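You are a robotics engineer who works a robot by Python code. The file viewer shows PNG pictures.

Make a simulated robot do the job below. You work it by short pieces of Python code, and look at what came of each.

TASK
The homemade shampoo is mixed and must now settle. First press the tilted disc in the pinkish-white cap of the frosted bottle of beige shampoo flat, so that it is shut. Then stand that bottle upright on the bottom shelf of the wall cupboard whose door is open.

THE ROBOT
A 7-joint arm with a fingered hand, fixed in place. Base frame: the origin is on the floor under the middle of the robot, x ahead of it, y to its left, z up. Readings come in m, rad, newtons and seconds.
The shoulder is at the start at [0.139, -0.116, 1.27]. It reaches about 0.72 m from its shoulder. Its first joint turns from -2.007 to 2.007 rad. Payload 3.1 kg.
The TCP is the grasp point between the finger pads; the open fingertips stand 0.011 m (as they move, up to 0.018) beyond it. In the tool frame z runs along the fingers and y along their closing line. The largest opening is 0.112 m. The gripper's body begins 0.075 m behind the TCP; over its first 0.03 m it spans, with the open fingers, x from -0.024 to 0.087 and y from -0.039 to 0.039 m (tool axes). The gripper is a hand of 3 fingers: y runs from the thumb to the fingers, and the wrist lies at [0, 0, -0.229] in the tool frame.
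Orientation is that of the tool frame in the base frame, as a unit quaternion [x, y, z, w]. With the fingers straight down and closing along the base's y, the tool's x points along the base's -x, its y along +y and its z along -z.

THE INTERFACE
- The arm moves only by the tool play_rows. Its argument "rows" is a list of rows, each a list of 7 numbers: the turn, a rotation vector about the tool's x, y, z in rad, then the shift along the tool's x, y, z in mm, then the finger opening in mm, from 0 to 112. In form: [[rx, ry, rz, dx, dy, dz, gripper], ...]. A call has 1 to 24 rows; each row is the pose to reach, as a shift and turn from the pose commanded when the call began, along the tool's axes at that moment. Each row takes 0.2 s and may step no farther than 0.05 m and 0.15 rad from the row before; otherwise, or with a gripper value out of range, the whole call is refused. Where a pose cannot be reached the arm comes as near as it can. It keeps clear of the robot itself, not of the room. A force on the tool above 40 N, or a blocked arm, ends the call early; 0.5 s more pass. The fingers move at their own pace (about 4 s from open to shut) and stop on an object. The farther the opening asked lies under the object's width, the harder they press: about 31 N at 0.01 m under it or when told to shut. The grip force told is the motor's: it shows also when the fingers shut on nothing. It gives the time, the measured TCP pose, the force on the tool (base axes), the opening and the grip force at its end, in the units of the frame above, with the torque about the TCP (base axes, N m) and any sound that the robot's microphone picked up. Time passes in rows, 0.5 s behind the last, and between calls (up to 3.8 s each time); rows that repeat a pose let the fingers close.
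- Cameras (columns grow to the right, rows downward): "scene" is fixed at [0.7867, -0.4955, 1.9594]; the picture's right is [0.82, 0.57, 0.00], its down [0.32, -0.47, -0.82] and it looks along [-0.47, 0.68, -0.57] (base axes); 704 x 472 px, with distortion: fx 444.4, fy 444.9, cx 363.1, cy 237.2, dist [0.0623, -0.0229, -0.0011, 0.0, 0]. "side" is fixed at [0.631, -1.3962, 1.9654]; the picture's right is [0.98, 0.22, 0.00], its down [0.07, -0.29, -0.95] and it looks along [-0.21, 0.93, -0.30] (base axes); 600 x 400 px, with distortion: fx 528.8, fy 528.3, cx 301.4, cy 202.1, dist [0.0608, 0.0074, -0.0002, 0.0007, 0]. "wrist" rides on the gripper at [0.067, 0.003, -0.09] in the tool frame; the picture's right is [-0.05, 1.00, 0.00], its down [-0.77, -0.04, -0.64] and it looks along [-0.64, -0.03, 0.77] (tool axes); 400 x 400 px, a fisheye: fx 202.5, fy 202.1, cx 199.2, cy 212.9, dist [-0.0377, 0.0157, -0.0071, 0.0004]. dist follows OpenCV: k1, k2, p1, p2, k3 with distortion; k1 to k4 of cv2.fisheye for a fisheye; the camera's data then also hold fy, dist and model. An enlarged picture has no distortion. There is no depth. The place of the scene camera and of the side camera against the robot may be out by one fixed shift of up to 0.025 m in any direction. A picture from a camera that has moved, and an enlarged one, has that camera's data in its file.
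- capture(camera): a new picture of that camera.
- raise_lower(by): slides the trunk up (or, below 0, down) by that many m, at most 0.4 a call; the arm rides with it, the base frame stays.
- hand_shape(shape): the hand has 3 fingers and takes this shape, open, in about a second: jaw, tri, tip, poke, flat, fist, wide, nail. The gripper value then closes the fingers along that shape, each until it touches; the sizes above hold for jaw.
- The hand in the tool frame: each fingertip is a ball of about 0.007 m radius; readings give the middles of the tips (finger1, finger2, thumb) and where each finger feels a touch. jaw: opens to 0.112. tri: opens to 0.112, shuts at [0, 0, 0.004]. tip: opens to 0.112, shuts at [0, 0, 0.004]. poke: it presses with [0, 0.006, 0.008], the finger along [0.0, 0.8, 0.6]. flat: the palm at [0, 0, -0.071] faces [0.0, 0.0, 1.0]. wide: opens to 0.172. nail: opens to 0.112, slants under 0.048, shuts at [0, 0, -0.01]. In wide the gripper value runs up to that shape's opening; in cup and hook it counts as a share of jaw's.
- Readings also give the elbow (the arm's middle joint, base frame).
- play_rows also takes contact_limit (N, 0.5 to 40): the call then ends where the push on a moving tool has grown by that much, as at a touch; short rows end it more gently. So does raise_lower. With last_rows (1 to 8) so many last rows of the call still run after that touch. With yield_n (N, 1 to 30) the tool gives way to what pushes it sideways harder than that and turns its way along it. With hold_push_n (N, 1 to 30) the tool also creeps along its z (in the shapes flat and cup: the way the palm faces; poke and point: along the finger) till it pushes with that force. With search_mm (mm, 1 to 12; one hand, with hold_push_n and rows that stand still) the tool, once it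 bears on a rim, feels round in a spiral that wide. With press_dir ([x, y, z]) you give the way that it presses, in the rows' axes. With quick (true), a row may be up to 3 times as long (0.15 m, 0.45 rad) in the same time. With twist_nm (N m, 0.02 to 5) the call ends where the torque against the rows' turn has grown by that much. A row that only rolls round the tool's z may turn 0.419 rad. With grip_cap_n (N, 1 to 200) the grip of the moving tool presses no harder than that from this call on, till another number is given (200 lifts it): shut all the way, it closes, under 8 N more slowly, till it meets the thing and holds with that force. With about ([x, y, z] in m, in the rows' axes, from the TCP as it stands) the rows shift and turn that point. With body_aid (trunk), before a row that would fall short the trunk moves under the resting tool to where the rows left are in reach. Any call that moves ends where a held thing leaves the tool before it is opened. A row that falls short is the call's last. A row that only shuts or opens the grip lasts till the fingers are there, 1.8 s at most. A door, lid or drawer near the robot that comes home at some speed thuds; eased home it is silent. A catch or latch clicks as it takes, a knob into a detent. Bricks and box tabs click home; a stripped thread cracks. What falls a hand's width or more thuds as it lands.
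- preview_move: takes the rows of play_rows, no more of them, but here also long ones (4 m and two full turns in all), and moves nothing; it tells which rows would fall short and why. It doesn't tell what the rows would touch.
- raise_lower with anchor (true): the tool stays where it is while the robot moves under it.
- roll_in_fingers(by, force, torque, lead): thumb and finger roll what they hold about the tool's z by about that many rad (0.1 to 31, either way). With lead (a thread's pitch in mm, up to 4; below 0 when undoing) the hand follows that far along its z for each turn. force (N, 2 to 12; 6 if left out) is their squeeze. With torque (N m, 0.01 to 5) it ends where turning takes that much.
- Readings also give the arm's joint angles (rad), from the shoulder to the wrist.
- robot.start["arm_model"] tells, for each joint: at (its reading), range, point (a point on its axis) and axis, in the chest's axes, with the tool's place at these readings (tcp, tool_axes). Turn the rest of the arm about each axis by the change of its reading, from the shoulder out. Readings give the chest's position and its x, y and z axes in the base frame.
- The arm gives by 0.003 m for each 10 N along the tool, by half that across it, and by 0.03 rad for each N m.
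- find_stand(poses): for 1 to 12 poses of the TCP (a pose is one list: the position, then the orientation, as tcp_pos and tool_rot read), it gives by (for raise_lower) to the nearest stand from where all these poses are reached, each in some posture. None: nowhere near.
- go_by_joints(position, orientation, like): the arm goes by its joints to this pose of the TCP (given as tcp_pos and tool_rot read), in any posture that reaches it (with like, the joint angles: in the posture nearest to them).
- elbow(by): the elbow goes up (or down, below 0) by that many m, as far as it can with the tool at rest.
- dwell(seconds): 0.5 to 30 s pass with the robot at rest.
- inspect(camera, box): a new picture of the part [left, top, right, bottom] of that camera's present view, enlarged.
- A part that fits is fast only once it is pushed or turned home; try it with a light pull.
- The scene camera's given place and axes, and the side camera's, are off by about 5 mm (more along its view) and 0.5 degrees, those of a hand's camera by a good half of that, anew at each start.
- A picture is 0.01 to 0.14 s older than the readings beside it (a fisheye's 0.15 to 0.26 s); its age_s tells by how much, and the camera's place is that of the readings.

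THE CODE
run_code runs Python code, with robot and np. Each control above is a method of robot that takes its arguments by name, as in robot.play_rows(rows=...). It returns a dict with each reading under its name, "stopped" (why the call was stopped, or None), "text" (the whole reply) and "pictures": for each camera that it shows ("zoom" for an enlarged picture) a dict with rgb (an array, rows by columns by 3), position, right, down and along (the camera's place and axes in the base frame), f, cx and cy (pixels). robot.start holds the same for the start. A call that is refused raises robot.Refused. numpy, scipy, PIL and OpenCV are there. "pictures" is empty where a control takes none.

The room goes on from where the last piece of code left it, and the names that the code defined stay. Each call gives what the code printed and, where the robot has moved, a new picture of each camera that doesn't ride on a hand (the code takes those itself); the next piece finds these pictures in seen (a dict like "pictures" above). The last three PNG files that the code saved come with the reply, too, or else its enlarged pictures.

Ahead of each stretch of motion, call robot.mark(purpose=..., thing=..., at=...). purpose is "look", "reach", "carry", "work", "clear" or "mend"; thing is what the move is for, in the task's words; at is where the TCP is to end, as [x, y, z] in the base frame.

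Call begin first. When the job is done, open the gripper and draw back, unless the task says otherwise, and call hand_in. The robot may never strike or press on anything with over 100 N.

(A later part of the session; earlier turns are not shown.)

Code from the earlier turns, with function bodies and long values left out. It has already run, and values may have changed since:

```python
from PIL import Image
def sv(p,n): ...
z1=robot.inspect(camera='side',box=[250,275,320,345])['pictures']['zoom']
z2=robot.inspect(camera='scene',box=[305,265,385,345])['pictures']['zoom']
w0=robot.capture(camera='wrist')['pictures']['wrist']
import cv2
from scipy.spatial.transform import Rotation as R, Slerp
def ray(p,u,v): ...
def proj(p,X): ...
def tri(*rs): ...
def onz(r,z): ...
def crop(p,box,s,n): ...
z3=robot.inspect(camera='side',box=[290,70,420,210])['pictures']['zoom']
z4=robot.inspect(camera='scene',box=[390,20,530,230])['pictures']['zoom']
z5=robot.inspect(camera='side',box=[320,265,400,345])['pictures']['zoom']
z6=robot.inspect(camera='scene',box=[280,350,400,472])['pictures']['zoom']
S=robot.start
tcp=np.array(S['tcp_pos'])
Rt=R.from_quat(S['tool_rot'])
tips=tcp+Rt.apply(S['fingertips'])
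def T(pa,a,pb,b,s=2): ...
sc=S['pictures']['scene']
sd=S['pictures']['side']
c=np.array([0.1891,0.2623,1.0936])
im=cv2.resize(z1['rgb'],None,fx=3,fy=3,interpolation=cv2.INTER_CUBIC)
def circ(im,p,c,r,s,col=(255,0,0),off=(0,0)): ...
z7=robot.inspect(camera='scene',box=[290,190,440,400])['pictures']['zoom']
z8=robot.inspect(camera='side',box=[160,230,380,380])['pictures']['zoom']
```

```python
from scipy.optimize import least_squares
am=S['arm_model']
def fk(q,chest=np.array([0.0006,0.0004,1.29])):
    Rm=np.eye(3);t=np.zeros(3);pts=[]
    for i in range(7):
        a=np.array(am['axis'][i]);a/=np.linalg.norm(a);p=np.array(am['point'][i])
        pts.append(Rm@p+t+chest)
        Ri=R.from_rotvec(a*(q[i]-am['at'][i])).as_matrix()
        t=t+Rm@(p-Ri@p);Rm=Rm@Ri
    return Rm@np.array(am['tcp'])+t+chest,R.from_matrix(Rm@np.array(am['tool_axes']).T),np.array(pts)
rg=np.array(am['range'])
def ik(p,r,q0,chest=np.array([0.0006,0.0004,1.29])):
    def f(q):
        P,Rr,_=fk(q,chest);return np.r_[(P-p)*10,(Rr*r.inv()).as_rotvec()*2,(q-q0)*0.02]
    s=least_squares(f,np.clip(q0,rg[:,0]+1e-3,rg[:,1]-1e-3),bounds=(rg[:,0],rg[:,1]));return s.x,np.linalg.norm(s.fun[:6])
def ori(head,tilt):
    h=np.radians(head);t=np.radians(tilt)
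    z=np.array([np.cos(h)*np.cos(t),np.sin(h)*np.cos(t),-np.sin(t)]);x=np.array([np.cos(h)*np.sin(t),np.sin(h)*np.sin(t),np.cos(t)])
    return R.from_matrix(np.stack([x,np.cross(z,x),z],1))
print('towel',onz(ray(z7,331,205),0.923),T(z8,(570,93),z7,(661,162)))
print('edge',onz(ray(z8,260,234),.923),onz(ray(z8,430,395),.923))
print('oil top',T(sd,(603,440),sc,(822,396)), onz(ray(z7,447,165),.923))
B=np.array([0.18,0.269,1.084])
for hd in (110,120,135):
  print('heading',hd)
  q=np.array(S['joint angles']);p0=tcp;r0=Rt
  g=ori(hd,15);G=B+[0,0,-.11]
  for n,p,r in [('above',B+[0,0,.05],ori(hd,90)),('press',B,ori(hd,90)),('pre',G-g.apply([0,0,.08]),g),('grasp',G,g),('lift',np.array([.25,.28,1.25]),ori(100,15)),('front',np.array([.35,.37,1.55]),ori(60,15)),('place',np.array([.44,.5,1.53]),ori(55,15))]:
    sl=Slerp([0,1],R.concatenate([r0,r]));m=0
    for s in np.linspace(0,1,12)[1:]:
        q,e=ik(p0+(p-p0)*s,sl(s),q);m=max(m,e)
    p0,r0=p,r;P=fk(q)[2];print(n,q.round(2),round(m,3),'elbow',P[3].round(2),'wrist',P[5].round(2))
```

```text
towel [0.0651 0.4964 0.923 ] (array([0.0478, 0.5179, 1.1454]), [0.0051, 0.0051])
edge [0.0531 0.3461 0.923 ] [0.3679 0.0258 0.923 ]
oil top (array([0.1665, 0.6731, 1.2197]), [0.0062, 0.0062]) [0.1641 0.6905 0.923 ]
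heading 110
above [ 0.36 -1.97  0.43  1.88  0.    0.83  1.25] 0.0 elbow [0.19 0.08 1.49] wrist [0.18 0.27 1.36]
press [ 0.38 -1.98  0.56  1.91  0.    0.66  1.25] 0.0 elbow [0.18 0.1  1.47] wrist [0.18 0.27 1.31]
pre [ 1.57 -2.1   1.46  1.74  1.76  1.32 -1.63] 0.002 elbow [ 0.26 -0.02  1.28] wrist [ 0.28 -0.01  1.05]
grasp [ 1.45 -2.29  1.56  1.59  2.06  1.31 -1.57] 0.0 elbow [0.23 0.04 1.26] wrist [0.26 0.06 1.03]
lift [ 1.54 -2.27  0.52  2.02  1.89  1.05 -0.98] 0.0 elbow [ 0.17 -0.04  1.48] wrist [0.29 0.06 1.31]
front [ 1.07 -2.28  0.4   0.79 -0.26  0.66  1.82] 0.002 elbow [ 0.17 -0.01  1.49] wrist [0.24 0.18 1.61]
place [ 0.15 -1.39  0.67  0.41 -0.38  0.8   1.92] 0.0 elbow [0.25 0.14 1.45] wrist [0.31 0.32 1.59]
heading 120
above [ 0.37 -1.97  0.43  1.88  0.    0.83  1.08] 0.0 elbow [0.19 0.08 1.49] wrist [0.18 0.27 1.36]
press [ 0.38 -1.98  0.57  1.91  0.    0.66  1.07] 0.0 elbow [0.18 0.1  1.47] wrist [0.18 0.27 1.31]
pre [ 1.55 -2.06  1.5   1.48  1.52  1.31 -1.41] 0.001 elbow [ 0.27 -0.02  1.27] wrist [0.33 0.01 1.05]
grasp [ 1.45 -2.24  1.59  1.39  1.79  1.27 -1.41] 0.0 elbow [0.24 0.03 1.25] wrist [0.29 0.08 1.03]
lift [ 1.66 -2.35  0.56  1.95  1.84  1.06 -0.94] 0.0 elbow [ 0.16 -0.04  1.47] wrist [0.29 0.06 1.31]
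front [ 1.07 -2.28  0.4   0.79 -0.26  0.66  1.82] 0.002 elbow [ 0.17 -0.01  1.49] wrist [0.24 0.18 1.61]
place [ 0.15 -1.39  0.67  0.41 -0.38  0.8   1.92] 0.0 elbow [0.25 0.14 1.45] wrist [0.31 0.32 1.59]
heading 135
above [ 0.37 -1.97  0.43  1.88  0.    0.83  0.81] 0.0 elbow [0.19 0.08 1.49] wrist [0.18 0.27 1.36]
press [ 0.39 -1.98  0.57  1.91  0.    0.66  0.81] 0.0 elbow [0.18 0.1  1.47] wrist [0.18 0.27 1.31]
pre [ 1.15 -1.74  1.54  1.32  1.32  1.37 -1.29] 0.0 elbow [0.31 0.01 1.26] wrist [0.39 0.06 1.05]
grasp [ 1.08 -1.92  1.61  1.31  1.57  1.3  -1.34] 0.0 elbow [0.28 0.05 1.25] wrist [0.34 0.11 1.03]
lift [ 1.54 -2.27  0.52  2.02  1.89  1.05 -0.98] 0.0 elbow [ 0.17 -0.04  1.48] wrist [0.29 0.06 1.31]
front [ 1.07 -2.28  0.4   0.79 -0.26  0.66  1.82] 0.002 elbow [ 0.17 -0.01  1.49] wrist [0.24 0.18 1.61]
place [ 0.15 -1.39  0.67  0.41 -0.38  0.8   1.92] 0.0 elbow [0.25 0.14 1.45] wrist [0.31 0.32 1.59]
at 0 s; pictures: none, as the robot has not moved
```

```python
robot.mark(purpose='reach',thing='tilted disc in the cap of the shampoo bottle',at=[0.18,0.265,1.125])
st=robot.hand_shape(shape='poke');print(st['text'])
z5b=robot.inspect(camera='side',box=[325,275,390,340])['pictures']['zoom']
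z6b=robot.inspect(camera='scene',box=[280,370,400,472])['pictures']['zoom']
w1=robot.capture(camera='wrist')['pictures']['wrist']
def tipsw(st): return np.array(st['tcp_pos'])+R.from_quat(st['tool_rot']).apply(st['fingertips'])
def show(p,n,pts=(),s=2,box=None):
    box=box or (0,0,p['rgb'].shape[1],p['rgb'].shape[0])
    im=np.array(Image.fromarray(p['rgb']).crop(box).resize((int((box[2]-box[0])*s),int((box[3]-box[1])*s)),Image.BICUBIC))
    if len(pts):
        uv=(proj(p,pts)-np.array(box[:2])+.5)*s-.5
        for u in uv: cv2.drawMarker(im,tuple(int(round(x)) for x in u),(255,0,0),cv2.MARKER_CROSS,12,1)
        print(n,uv.round(1).tolist())
    Image.fromarray(im).save(n);return im
show(z5b,'a.png',tipsw(st));show(z6b,'b.png',tipsw(st));show(w1,'c.png',tipsw(st),2.5);
```

```text
t: 1.6
tcp_pos: [0.4971, -0.1553, 1.2456]
tool_rot: [0.0, 1.0, 0.0, -0.001]
force: [0.0, -0.2, -0.3]
torque: [0.01, 0.01, 0.01]
finger_gap: 0.0
grasp_force: 0.1
shape: poke
fingertips: [[0.0097, 0.0115, -0.0156], [-0.0104, 0.0126, -0.0156], [0.0002, 0.0221, -0.012]]
joint angles: [0.974, -0.864, 0.436, 1.344, 0.0, 1.361, -1.679]
elbow: [0.2648, -0.127, 1.4918]
trunk travel left (down, up): [-0.867, 0.123]
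chest position: [0.0006, 0.0004, 1.29]
chest axes: [[1.0, 0.0, -0.0012], [0.0, 1.0, 0.0002], [0.0012, -0.0002, 1.0]]
a.png [[542.8, 484.6], [635.7, 492.5], [591.8, 480.5]]
b.png [[676.4, 453.7], [768.2, 506.4], [753.1, 449.3]]
c.png [[559.8, 521.4], [561.8, 594.7], [607.4, 544.8]]
at 2 s; pictures: scene, side, a.png, b.png, c.png
```

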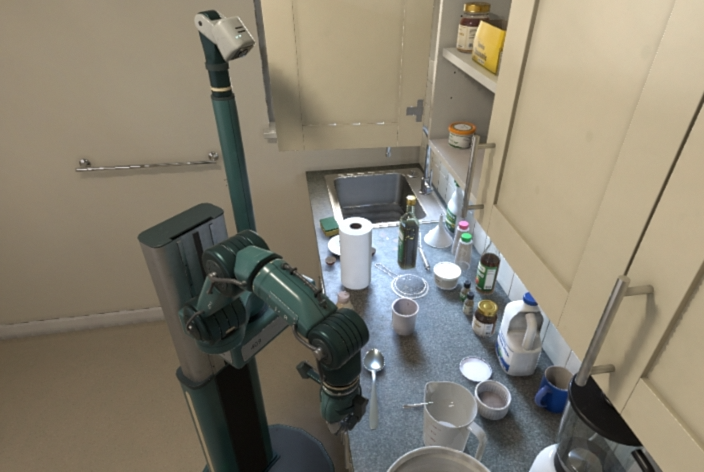

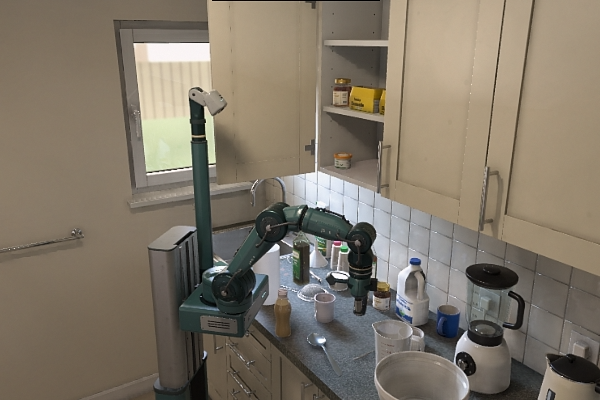

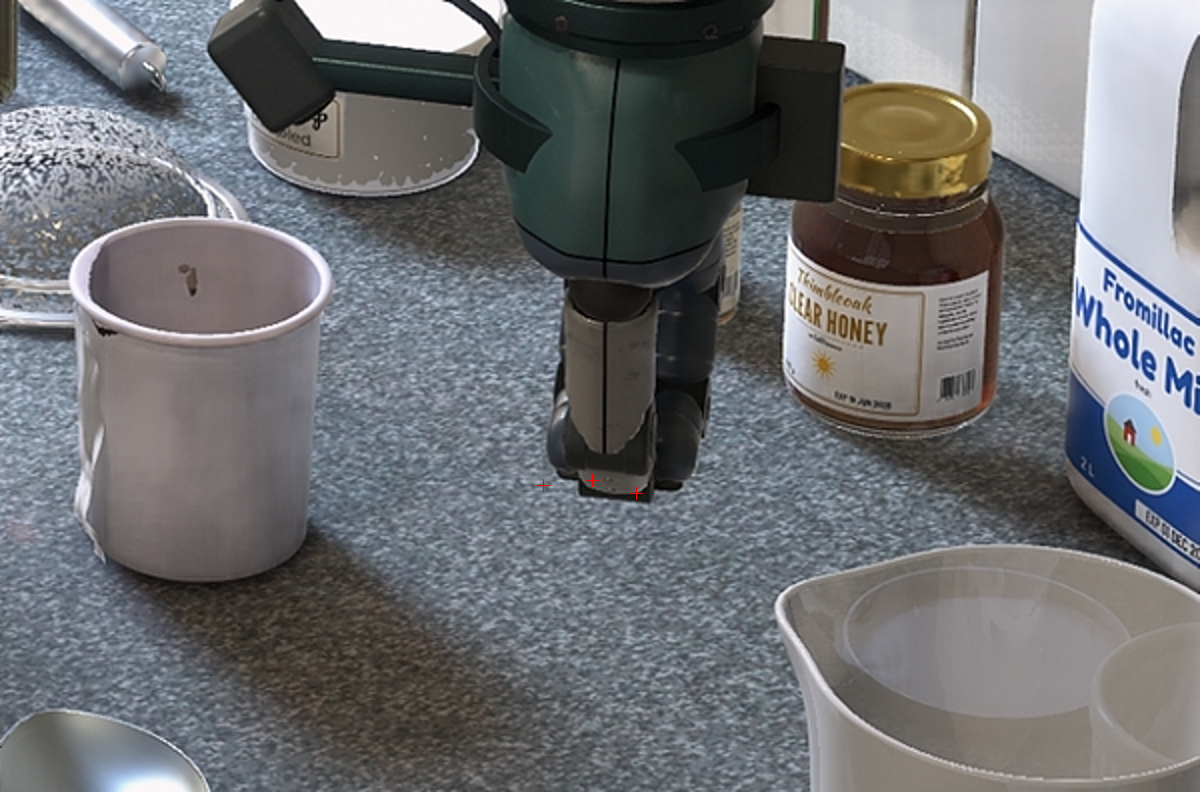

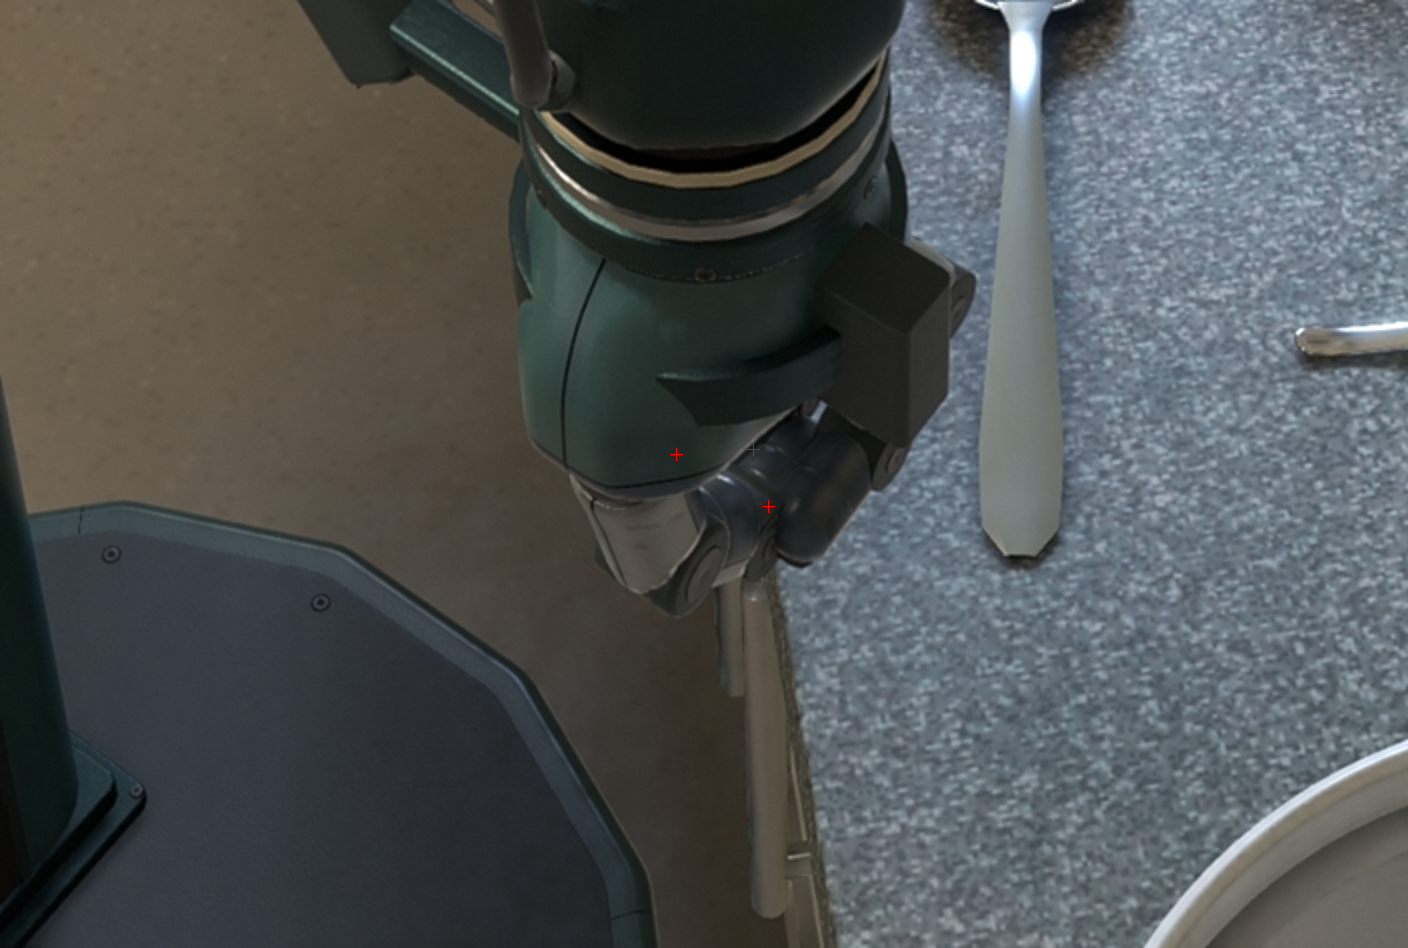

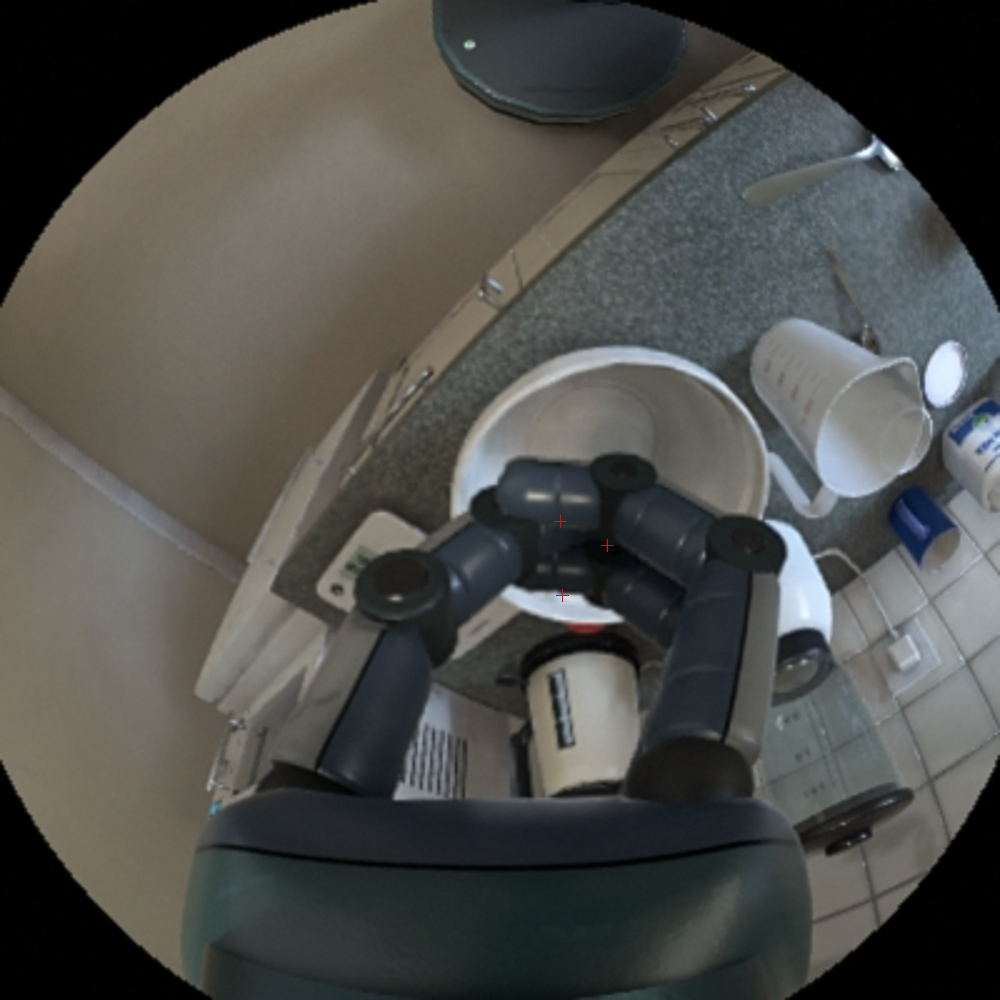

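```python
r=robot.capture(camera='wrist');print(r['text'])
w1=r['pictures']['wrist']
zz=robot.inspect(camera='wrist',box=[100,140,340,340]);print(zz['text'])
show(zz['pictures']['zoom'],'a.png',(),2.5)
z6b=robot.inspect(camera='scene',box=[300,390,380,450])['pictures']['zoom'];show(z6b,'b.png');
```

```text
taken
1.15 times; it has an f, cx and cy of its own
at 2 s; pictures: a.png, b.png
```

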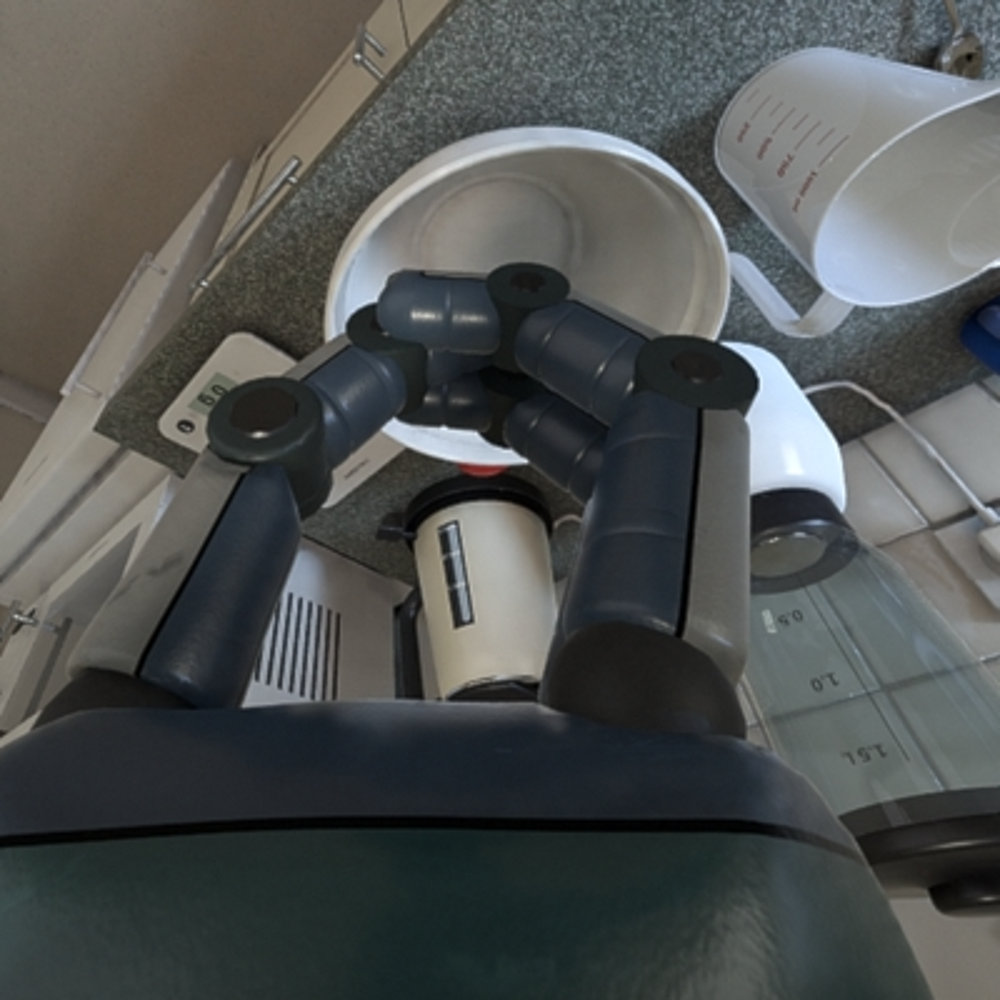

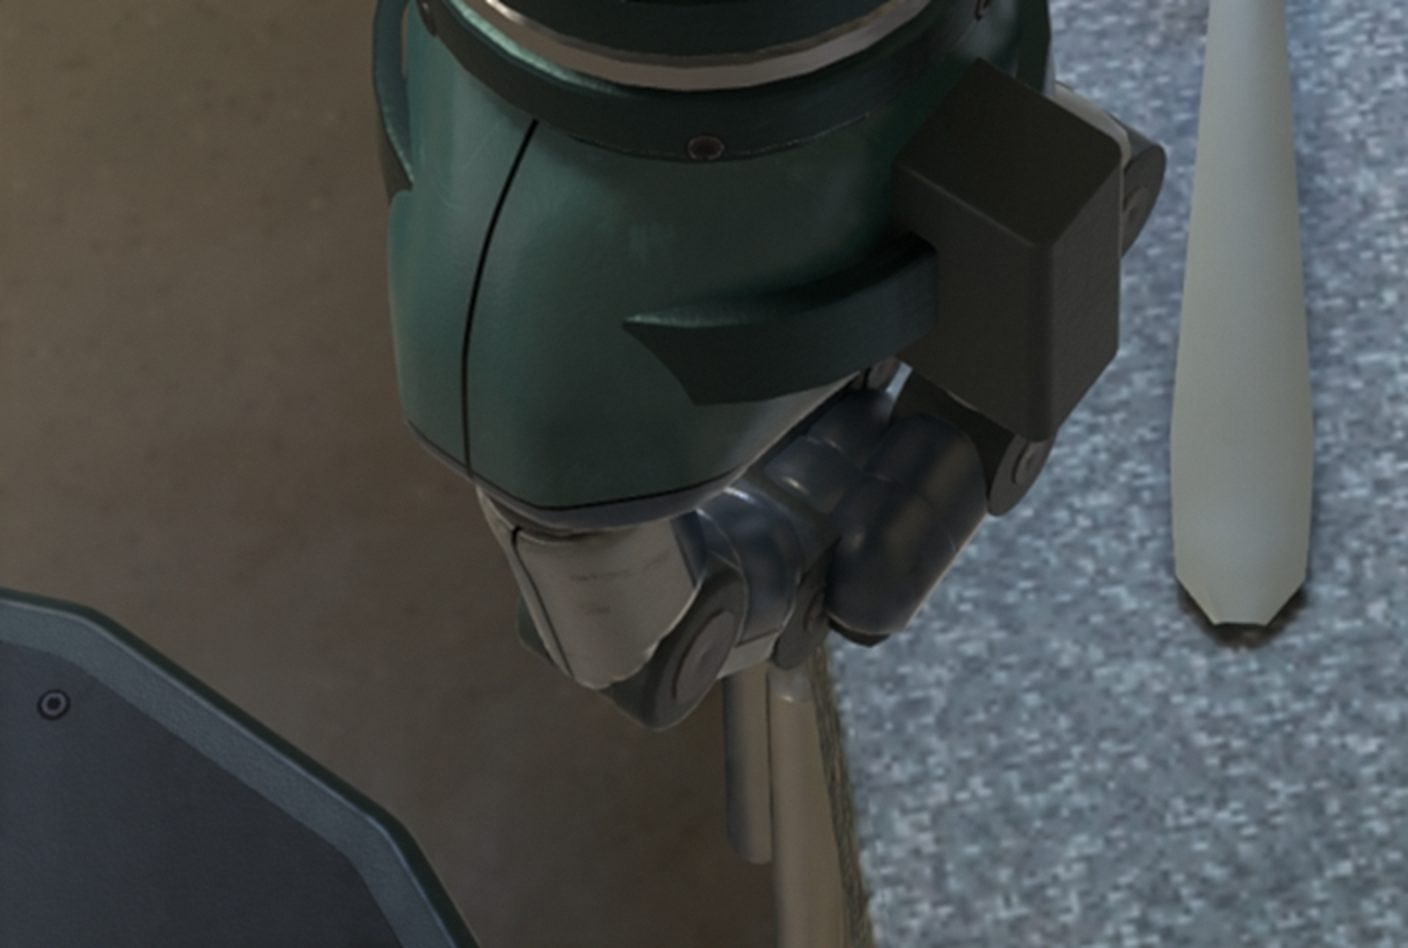

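```python
def tool_on_x(p,st,u,v,x):
    o,d=ray(p,u,v);Rr=R.from_quat(st['tool_rot']);o=Rr.inv().apply(o-st['tcp_pos']);d=Rr.inv().apply(d);return o+d*(x-o[0])/d[0]
f=lambda a:(a+.5)/2.5-.5
for n,u,v,x in [('f1 j2',745,538,.02),('f1 j3',622,468,.02),('f1 tip',525,487,.01),('th j2',400,578,.01),('th j3',492,500,.01)]: print(n,tool_on_x(w1,st,f(u),f(v),x))
for n,u,v,x in [('f1 j2',783,550,.02),('f1 j3',765,466,.02),('f1 tip',742,445,.01),('th j2',227,601,.01),('th j3',230,520,.01),('th tip',250,500,.0)]: print('open',n,tool_on_x(w0,S,f(u),f(v),x))
show(w0,'a.png',tips,2.5);
cmd_p=tcp.copy();cmd_r=Rt
def rows_from(poses,grips):
    out=[]
    for (p,r),g in zip(poses,grips):
        out.append([*map(float,(cmd_r.inv()*r).as_rotvec()),*map(float,cmd_r.inv().apply(p-cmd_p)*1000),float(g)])
    return out
def bez(P,s):
    P=[np.array(p,float) for p in P]
    while len(P)>1: P=[a+(b-a)*s for a,b in zip(P[:-1],P[1:])]
    return P[0]
def ease(n,a=.25,b=.25):
    t=(np.arange(n)+.5)/n;v=np.minimum(1,np.minimum(t/max(a,1e-6),(1-t)/max(b,1e-6)));return np.cumsum(v)/v.sum()
def path(ctrl,r1,n,a=.25,b=.25):
    sl=Slerp([0,1],R.concatenate([cmd_r,r1]))
    return [(bez([cmd_p]+list(ctrl),s),sl(min(s,1))) for s in ease(n,a,b)]
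def steps(poses):
    ps=[(cmd_p,cmd_r)]+poses
    return max(np.linalg.norm(a[0]-b[0]) for a,b in zip(ps[:-1],ps[1:])),max((a[1].inv()*b[1]).magnitude() for a,b in zip(ps[:-1],ps[1:]))
ps=path([[.42,.2,1.22],[.195,.255,1.135]],ori(130,90),20)
print(steps(ps));print(robot.preview_move(rows=rows_from(ps,[112]*20))['text'])
```

```text
f1 j2 [ 0.02    0.0394 -0.0343]
f1 j3 [ 0.02    0.0229 -0.0136]
f1 tip [ 0.01    0.0054 -0.0042]
th j2 [ 0.01   -0.0167 -0.0298]
th j3 [ 0.01   -0.0013 -0.0084]
open f1 j2 [ 0.02    0.0452 -0.0375]
open f1 j3 [ 0.02   0.053 -0.013]
open f1 tip [0.01   0.0611 0.0125]
open th j2 [ 0.01   -0.0492 -0.0352]
open th j3 [ 0.01   -0.0596 -0.0107]
open th tip [ 0.     -0.0675  0.0112]
a.png [[753.5, 461.2], [739.1, 527.1], [257.7, 515.7]]
(np.float64(0.04214219079892897), 0.05817778470000087)
every row is in reach
fingertips at the last pose, as now bent (base frame): [[0.197, 0.271, 1.151], [0.21, 0.256, 1.151], [0.211, 0.27, 1.147]]
at 2 s; pictures: scene, side, a.png
```

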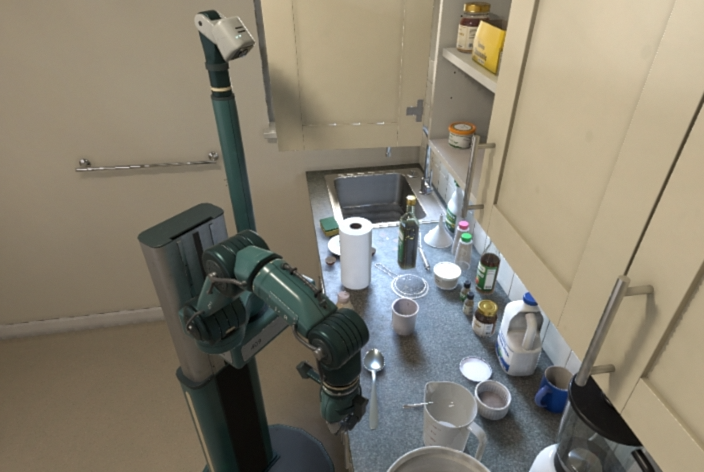

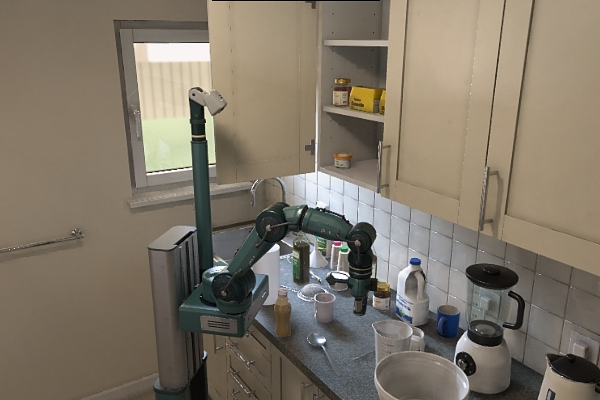

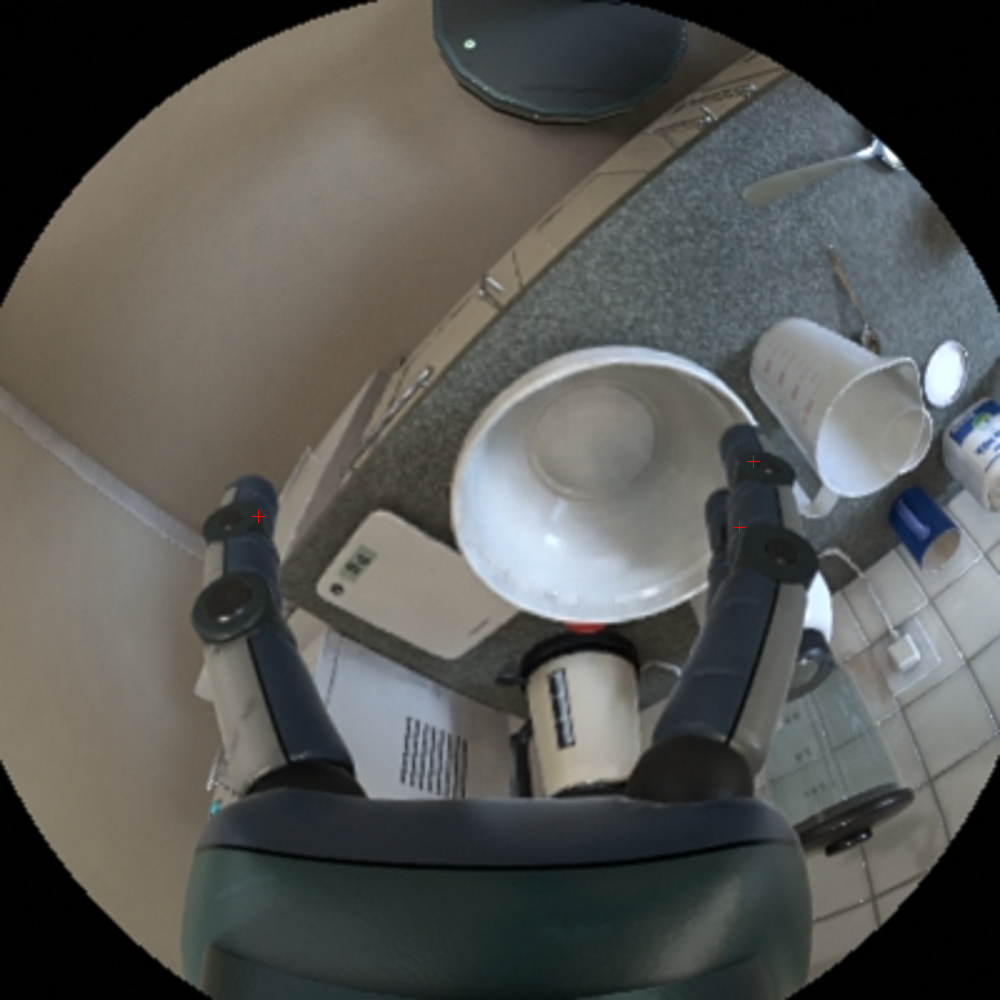

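```python
def play(ps,grips,**kw):
    global cmd_p,cmd_r,st
    if np.isscalar(grips): grips=[grips]*len(ps)
    st=robot.play_rows(rows=rows_from(ps,grips),**kw)
    if st['stopped']: cmd_p=np.array(st['tcp_pos']);cmd_r=R.from_quat(st['tool_rot'])
    else: cmd_p,cmd_r=ps[-1]
    print(st['text']);return st
H=np.array([.203,.278,1.14])
ps=path([[.38,.13,1.21],H],ori(130,90),18)
print(steps(ps));pv=robot.preview_move(rows=rows_from(ps,[112]*18))['text'];print(pv)
if pv.startswith('every row'):
    robot.mark(purpose='reach',thing='tilted disc in the cap of the shampoo bottle',at=H.tolist())
    play(ps,112)
    w2=robot.capture(camera='wrist')['pictures']['wrist'];st2=st
    show(w2,'a.png',np.vstack([tipsw(st),B]),2.5)
    za=robot.inspect(camera='side',box=[255,245,325,315])['pictures']['zoom']
    zb=robot.inspect(camera='scene',box=[310,240,390,320])['pictures']['zoom']
    show(za,'b.png',tipsw(st));show(zb,'c.png',tipsw(st))
```

```text
(np.float64(0.0434175587832114), 0.06437705684016494)
every row is in reach
fingertips at the last pose, as now bent (base frame): [[0.205, 0.294, 1.156], [0.218, 0.279, 1.156], [0.219, 0.293, 1.152]]
t: 6.4
tcp_pos: [0.2019, 0.2784, 1.1391]
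tool_rot: [0.422, 0.906, 0.0, 0.003]
force: [-0.1, -0.3, 0.1]
torque: [0.02, -0.01, 0.02]
finger_gap: 0.0
grasp_force: 0.0
shape: poke
fingertips: [[0.0105, 0.009, -0.0284], [-0.0093, 0.0092, -0.0274], [-0.0003, -0.0002, 0.0045]]
joint angles: [0.283, -1.836, 0.401, 1.89, -0.007, 0.848, 0.859]
elbow: [0.1923, 0.0845, 1.4971]
joints allow a turn about the tool's z of: [2.094, -3.84]
trunk travel left (down, up): [-0.867, 0.123]
chest position: [0.0012, 0.0018, 1.2902]
chest axes: [[1.0, 0.0, -0.0006], [0.0, 1.0, -0.0018], [0.0006, 0.0018, 1.0]]
a.png [[549.6, 554.0], [547.8, 625.1], [498.2, 495.8], [424.7, 387.3]]
b.png [[583.8, 279.3], [612.1, 305.4], [573.9, 393.2]]
c.png [[730.6, 361.3], [737.6, 417.0], [697.9, 499.0]]
at 6 s; pictures: scene, side, a.png, b.png, c.png
```

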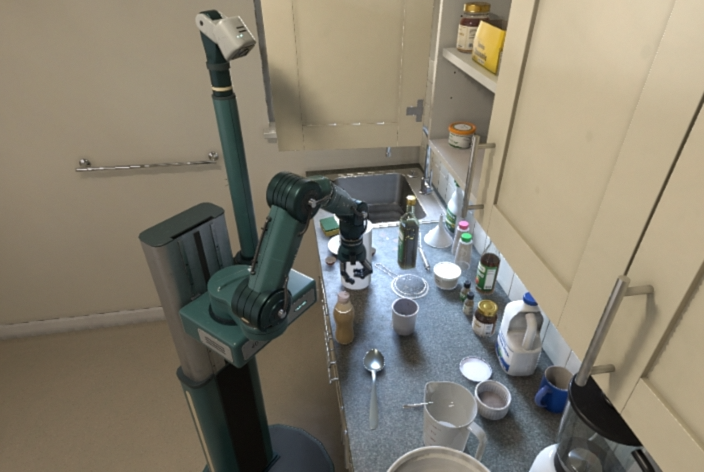

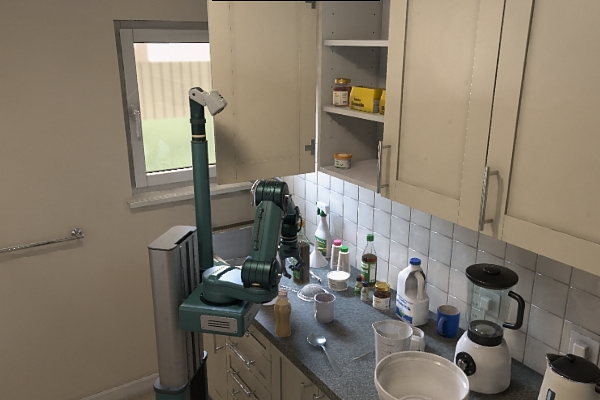

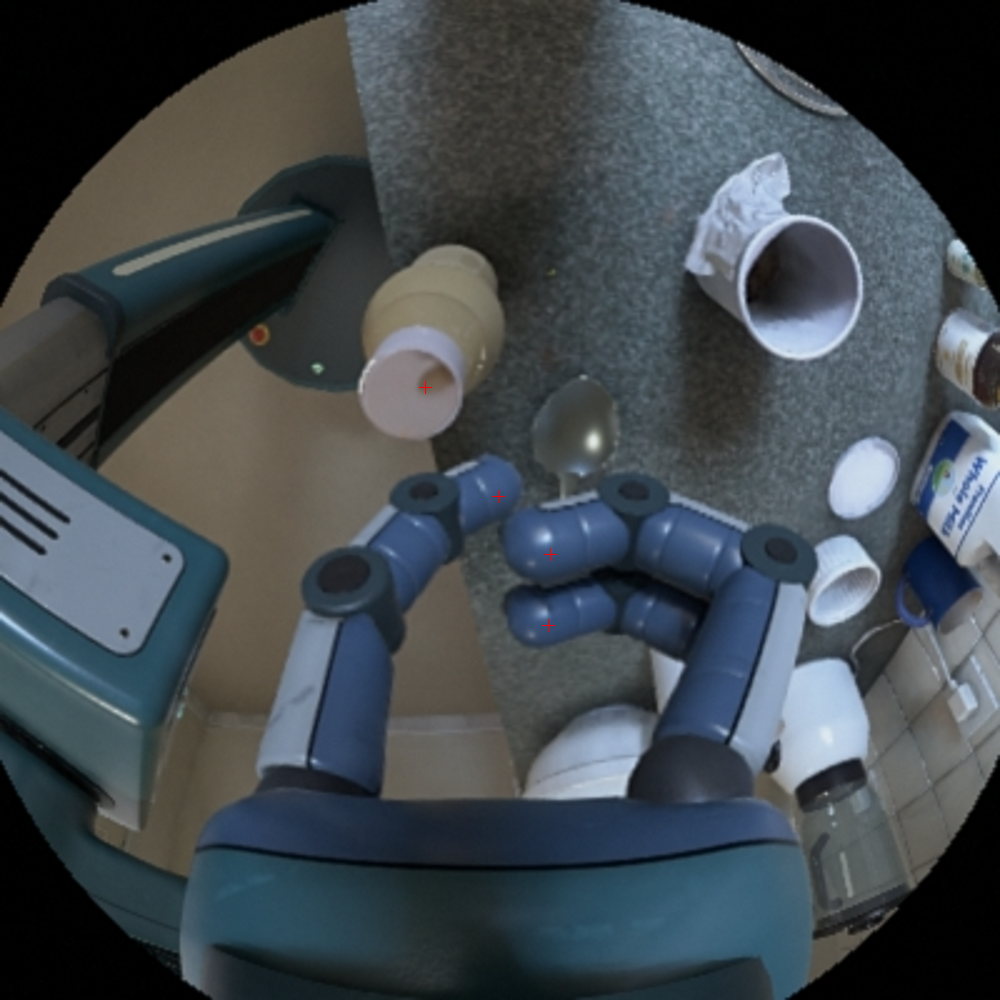

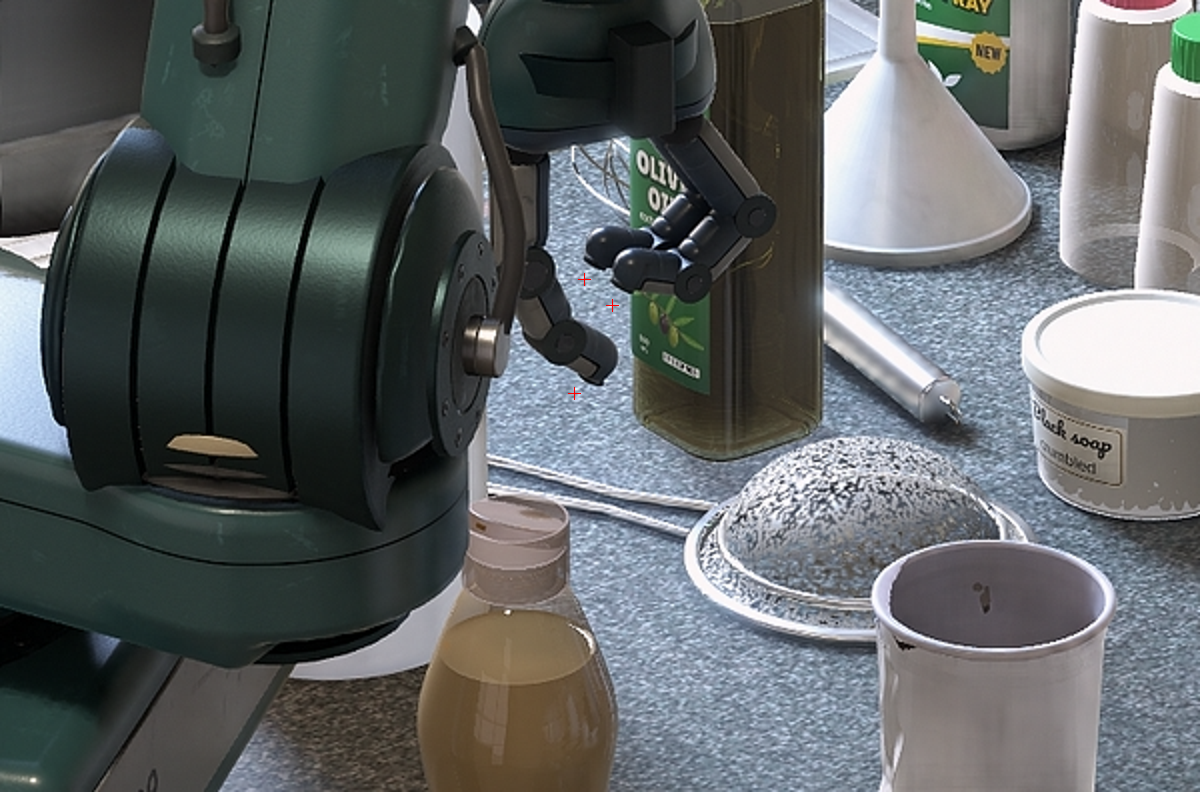

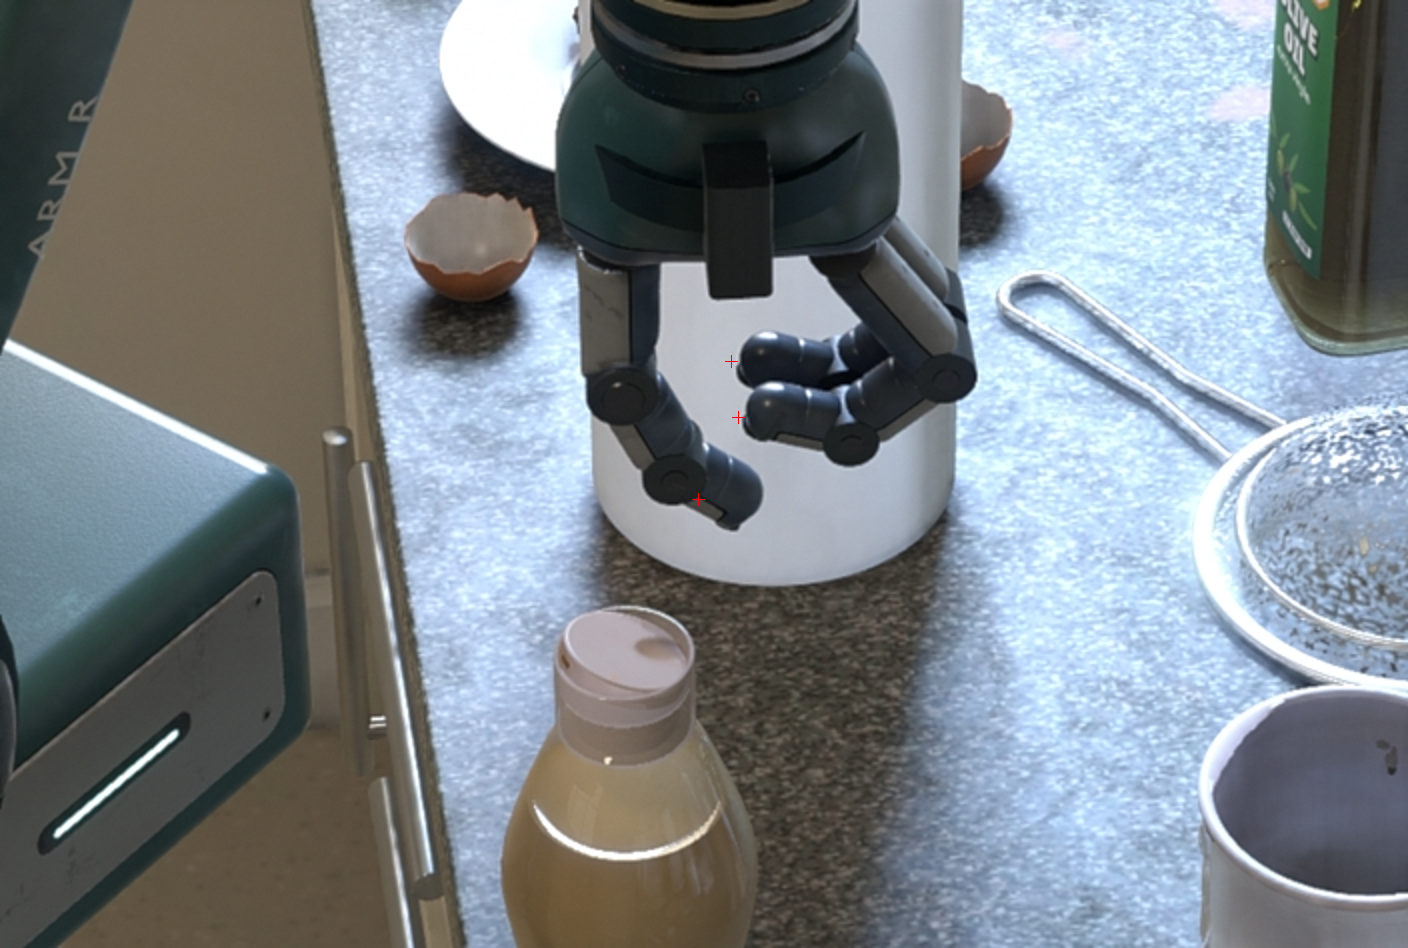

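```python
tw=tipsw(st2)
def shift_for(p,obs,s):
    ds=[]
    for X,(u,v) in zip(tw,obs):
        o,d=ray(p,(u+.5)/s-.5,(v+.5)/s-.5);e=X-o;ds.append(e-d*(e@d))
    return np.mean(ds,0)
d_sc=shift_for(zb,[(768,358),(774,410),(733,493)],2);d_sd=shift_for(za,[(606,247),(634,270),(596,358)],2);d_w=shift_for(w2,[(541,545),(537,616),(490,485)],2.5)
print(d_sc,d_sd,d_w)
def cor(p,d): q=dict(p);q['position']=np.array(p['position'])+d;return q
ra=ray(cor(z1,d_sd),285.3,89.3);rb=ray(cor(z2,d_sc),341.8,178.7);rw=ray(cor(w2,d_w),f(411),f(392))
print(tri(ra,rb),tri(ra,rw),tri(rb,rw),tri(ra,rb,rw))
C=tri(ra,rb,rw)[0]
zw=robot.inspect(camera='wrist',box=[130,110,230,210])['pictures']['zoom']
im=show(cor(zw,d_w),'a.png',[C,tw[2]],2.5);circ(im,cor(zw,d_w),C,.017,2.5);Image.fromarray(im).save('a.png')
box=(250,150,450,420);im=show(cor(zb,d_sc),'b.png',np.vstack([C,tw]),4,box);circ(im,cor(zb,d_sc),C,.017,4,off=box[:2]);Image.fromarray(im).save('b.png')
box=(200,100,400,320);im=show(cor(za,d_sd),'c.png',np.vstack([C,tw]),4,box);circ(im,cor(za,d_sd),C,.017,4,off=box[:2]);Image.fromarray(im).save('c.png')
print('spout',tri(ray(cor(z1,d_sd),236+292/9-.45,60+303/9-.45),ray(cor(z2,d_sc),293+172/9-.45,140+390/9-.45)))
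```

```text
[-0.0065 -0.0057 -0.0009] [-0.0057 -0.006  -0.0097] [ 0.0023 -0.      0.0013]
(array([0.1793, 0.2623, 1.0838]), [0.0003, 0.0003]) (array([0.1792, 0.2639, 1.0832]), [0.0006, 0.0006]) (array([0.1794, 0.2634, 1.0825]), [0.0007, 0.0007]) (array([0.1792, 0.2635, 1.083 ]), [0.0006, 0.0006, 0.0009])
a.png [[375.5, 523.4], [668.4, 869.9]]
b.png [[253.8, 703.7], [533.7, 112.0], [548.5, 223.3], [467.8, 387.5]]
c.png [[232.7, 639.9], [412.0, 90.6], [468.8, 142.0], [392.2, 318.0]]
spout (array([0.1716, 0.2484, 1.0872]), [0.0001, 0.0001])
at 6 s; pictures: a.png, b.png, c.png
```

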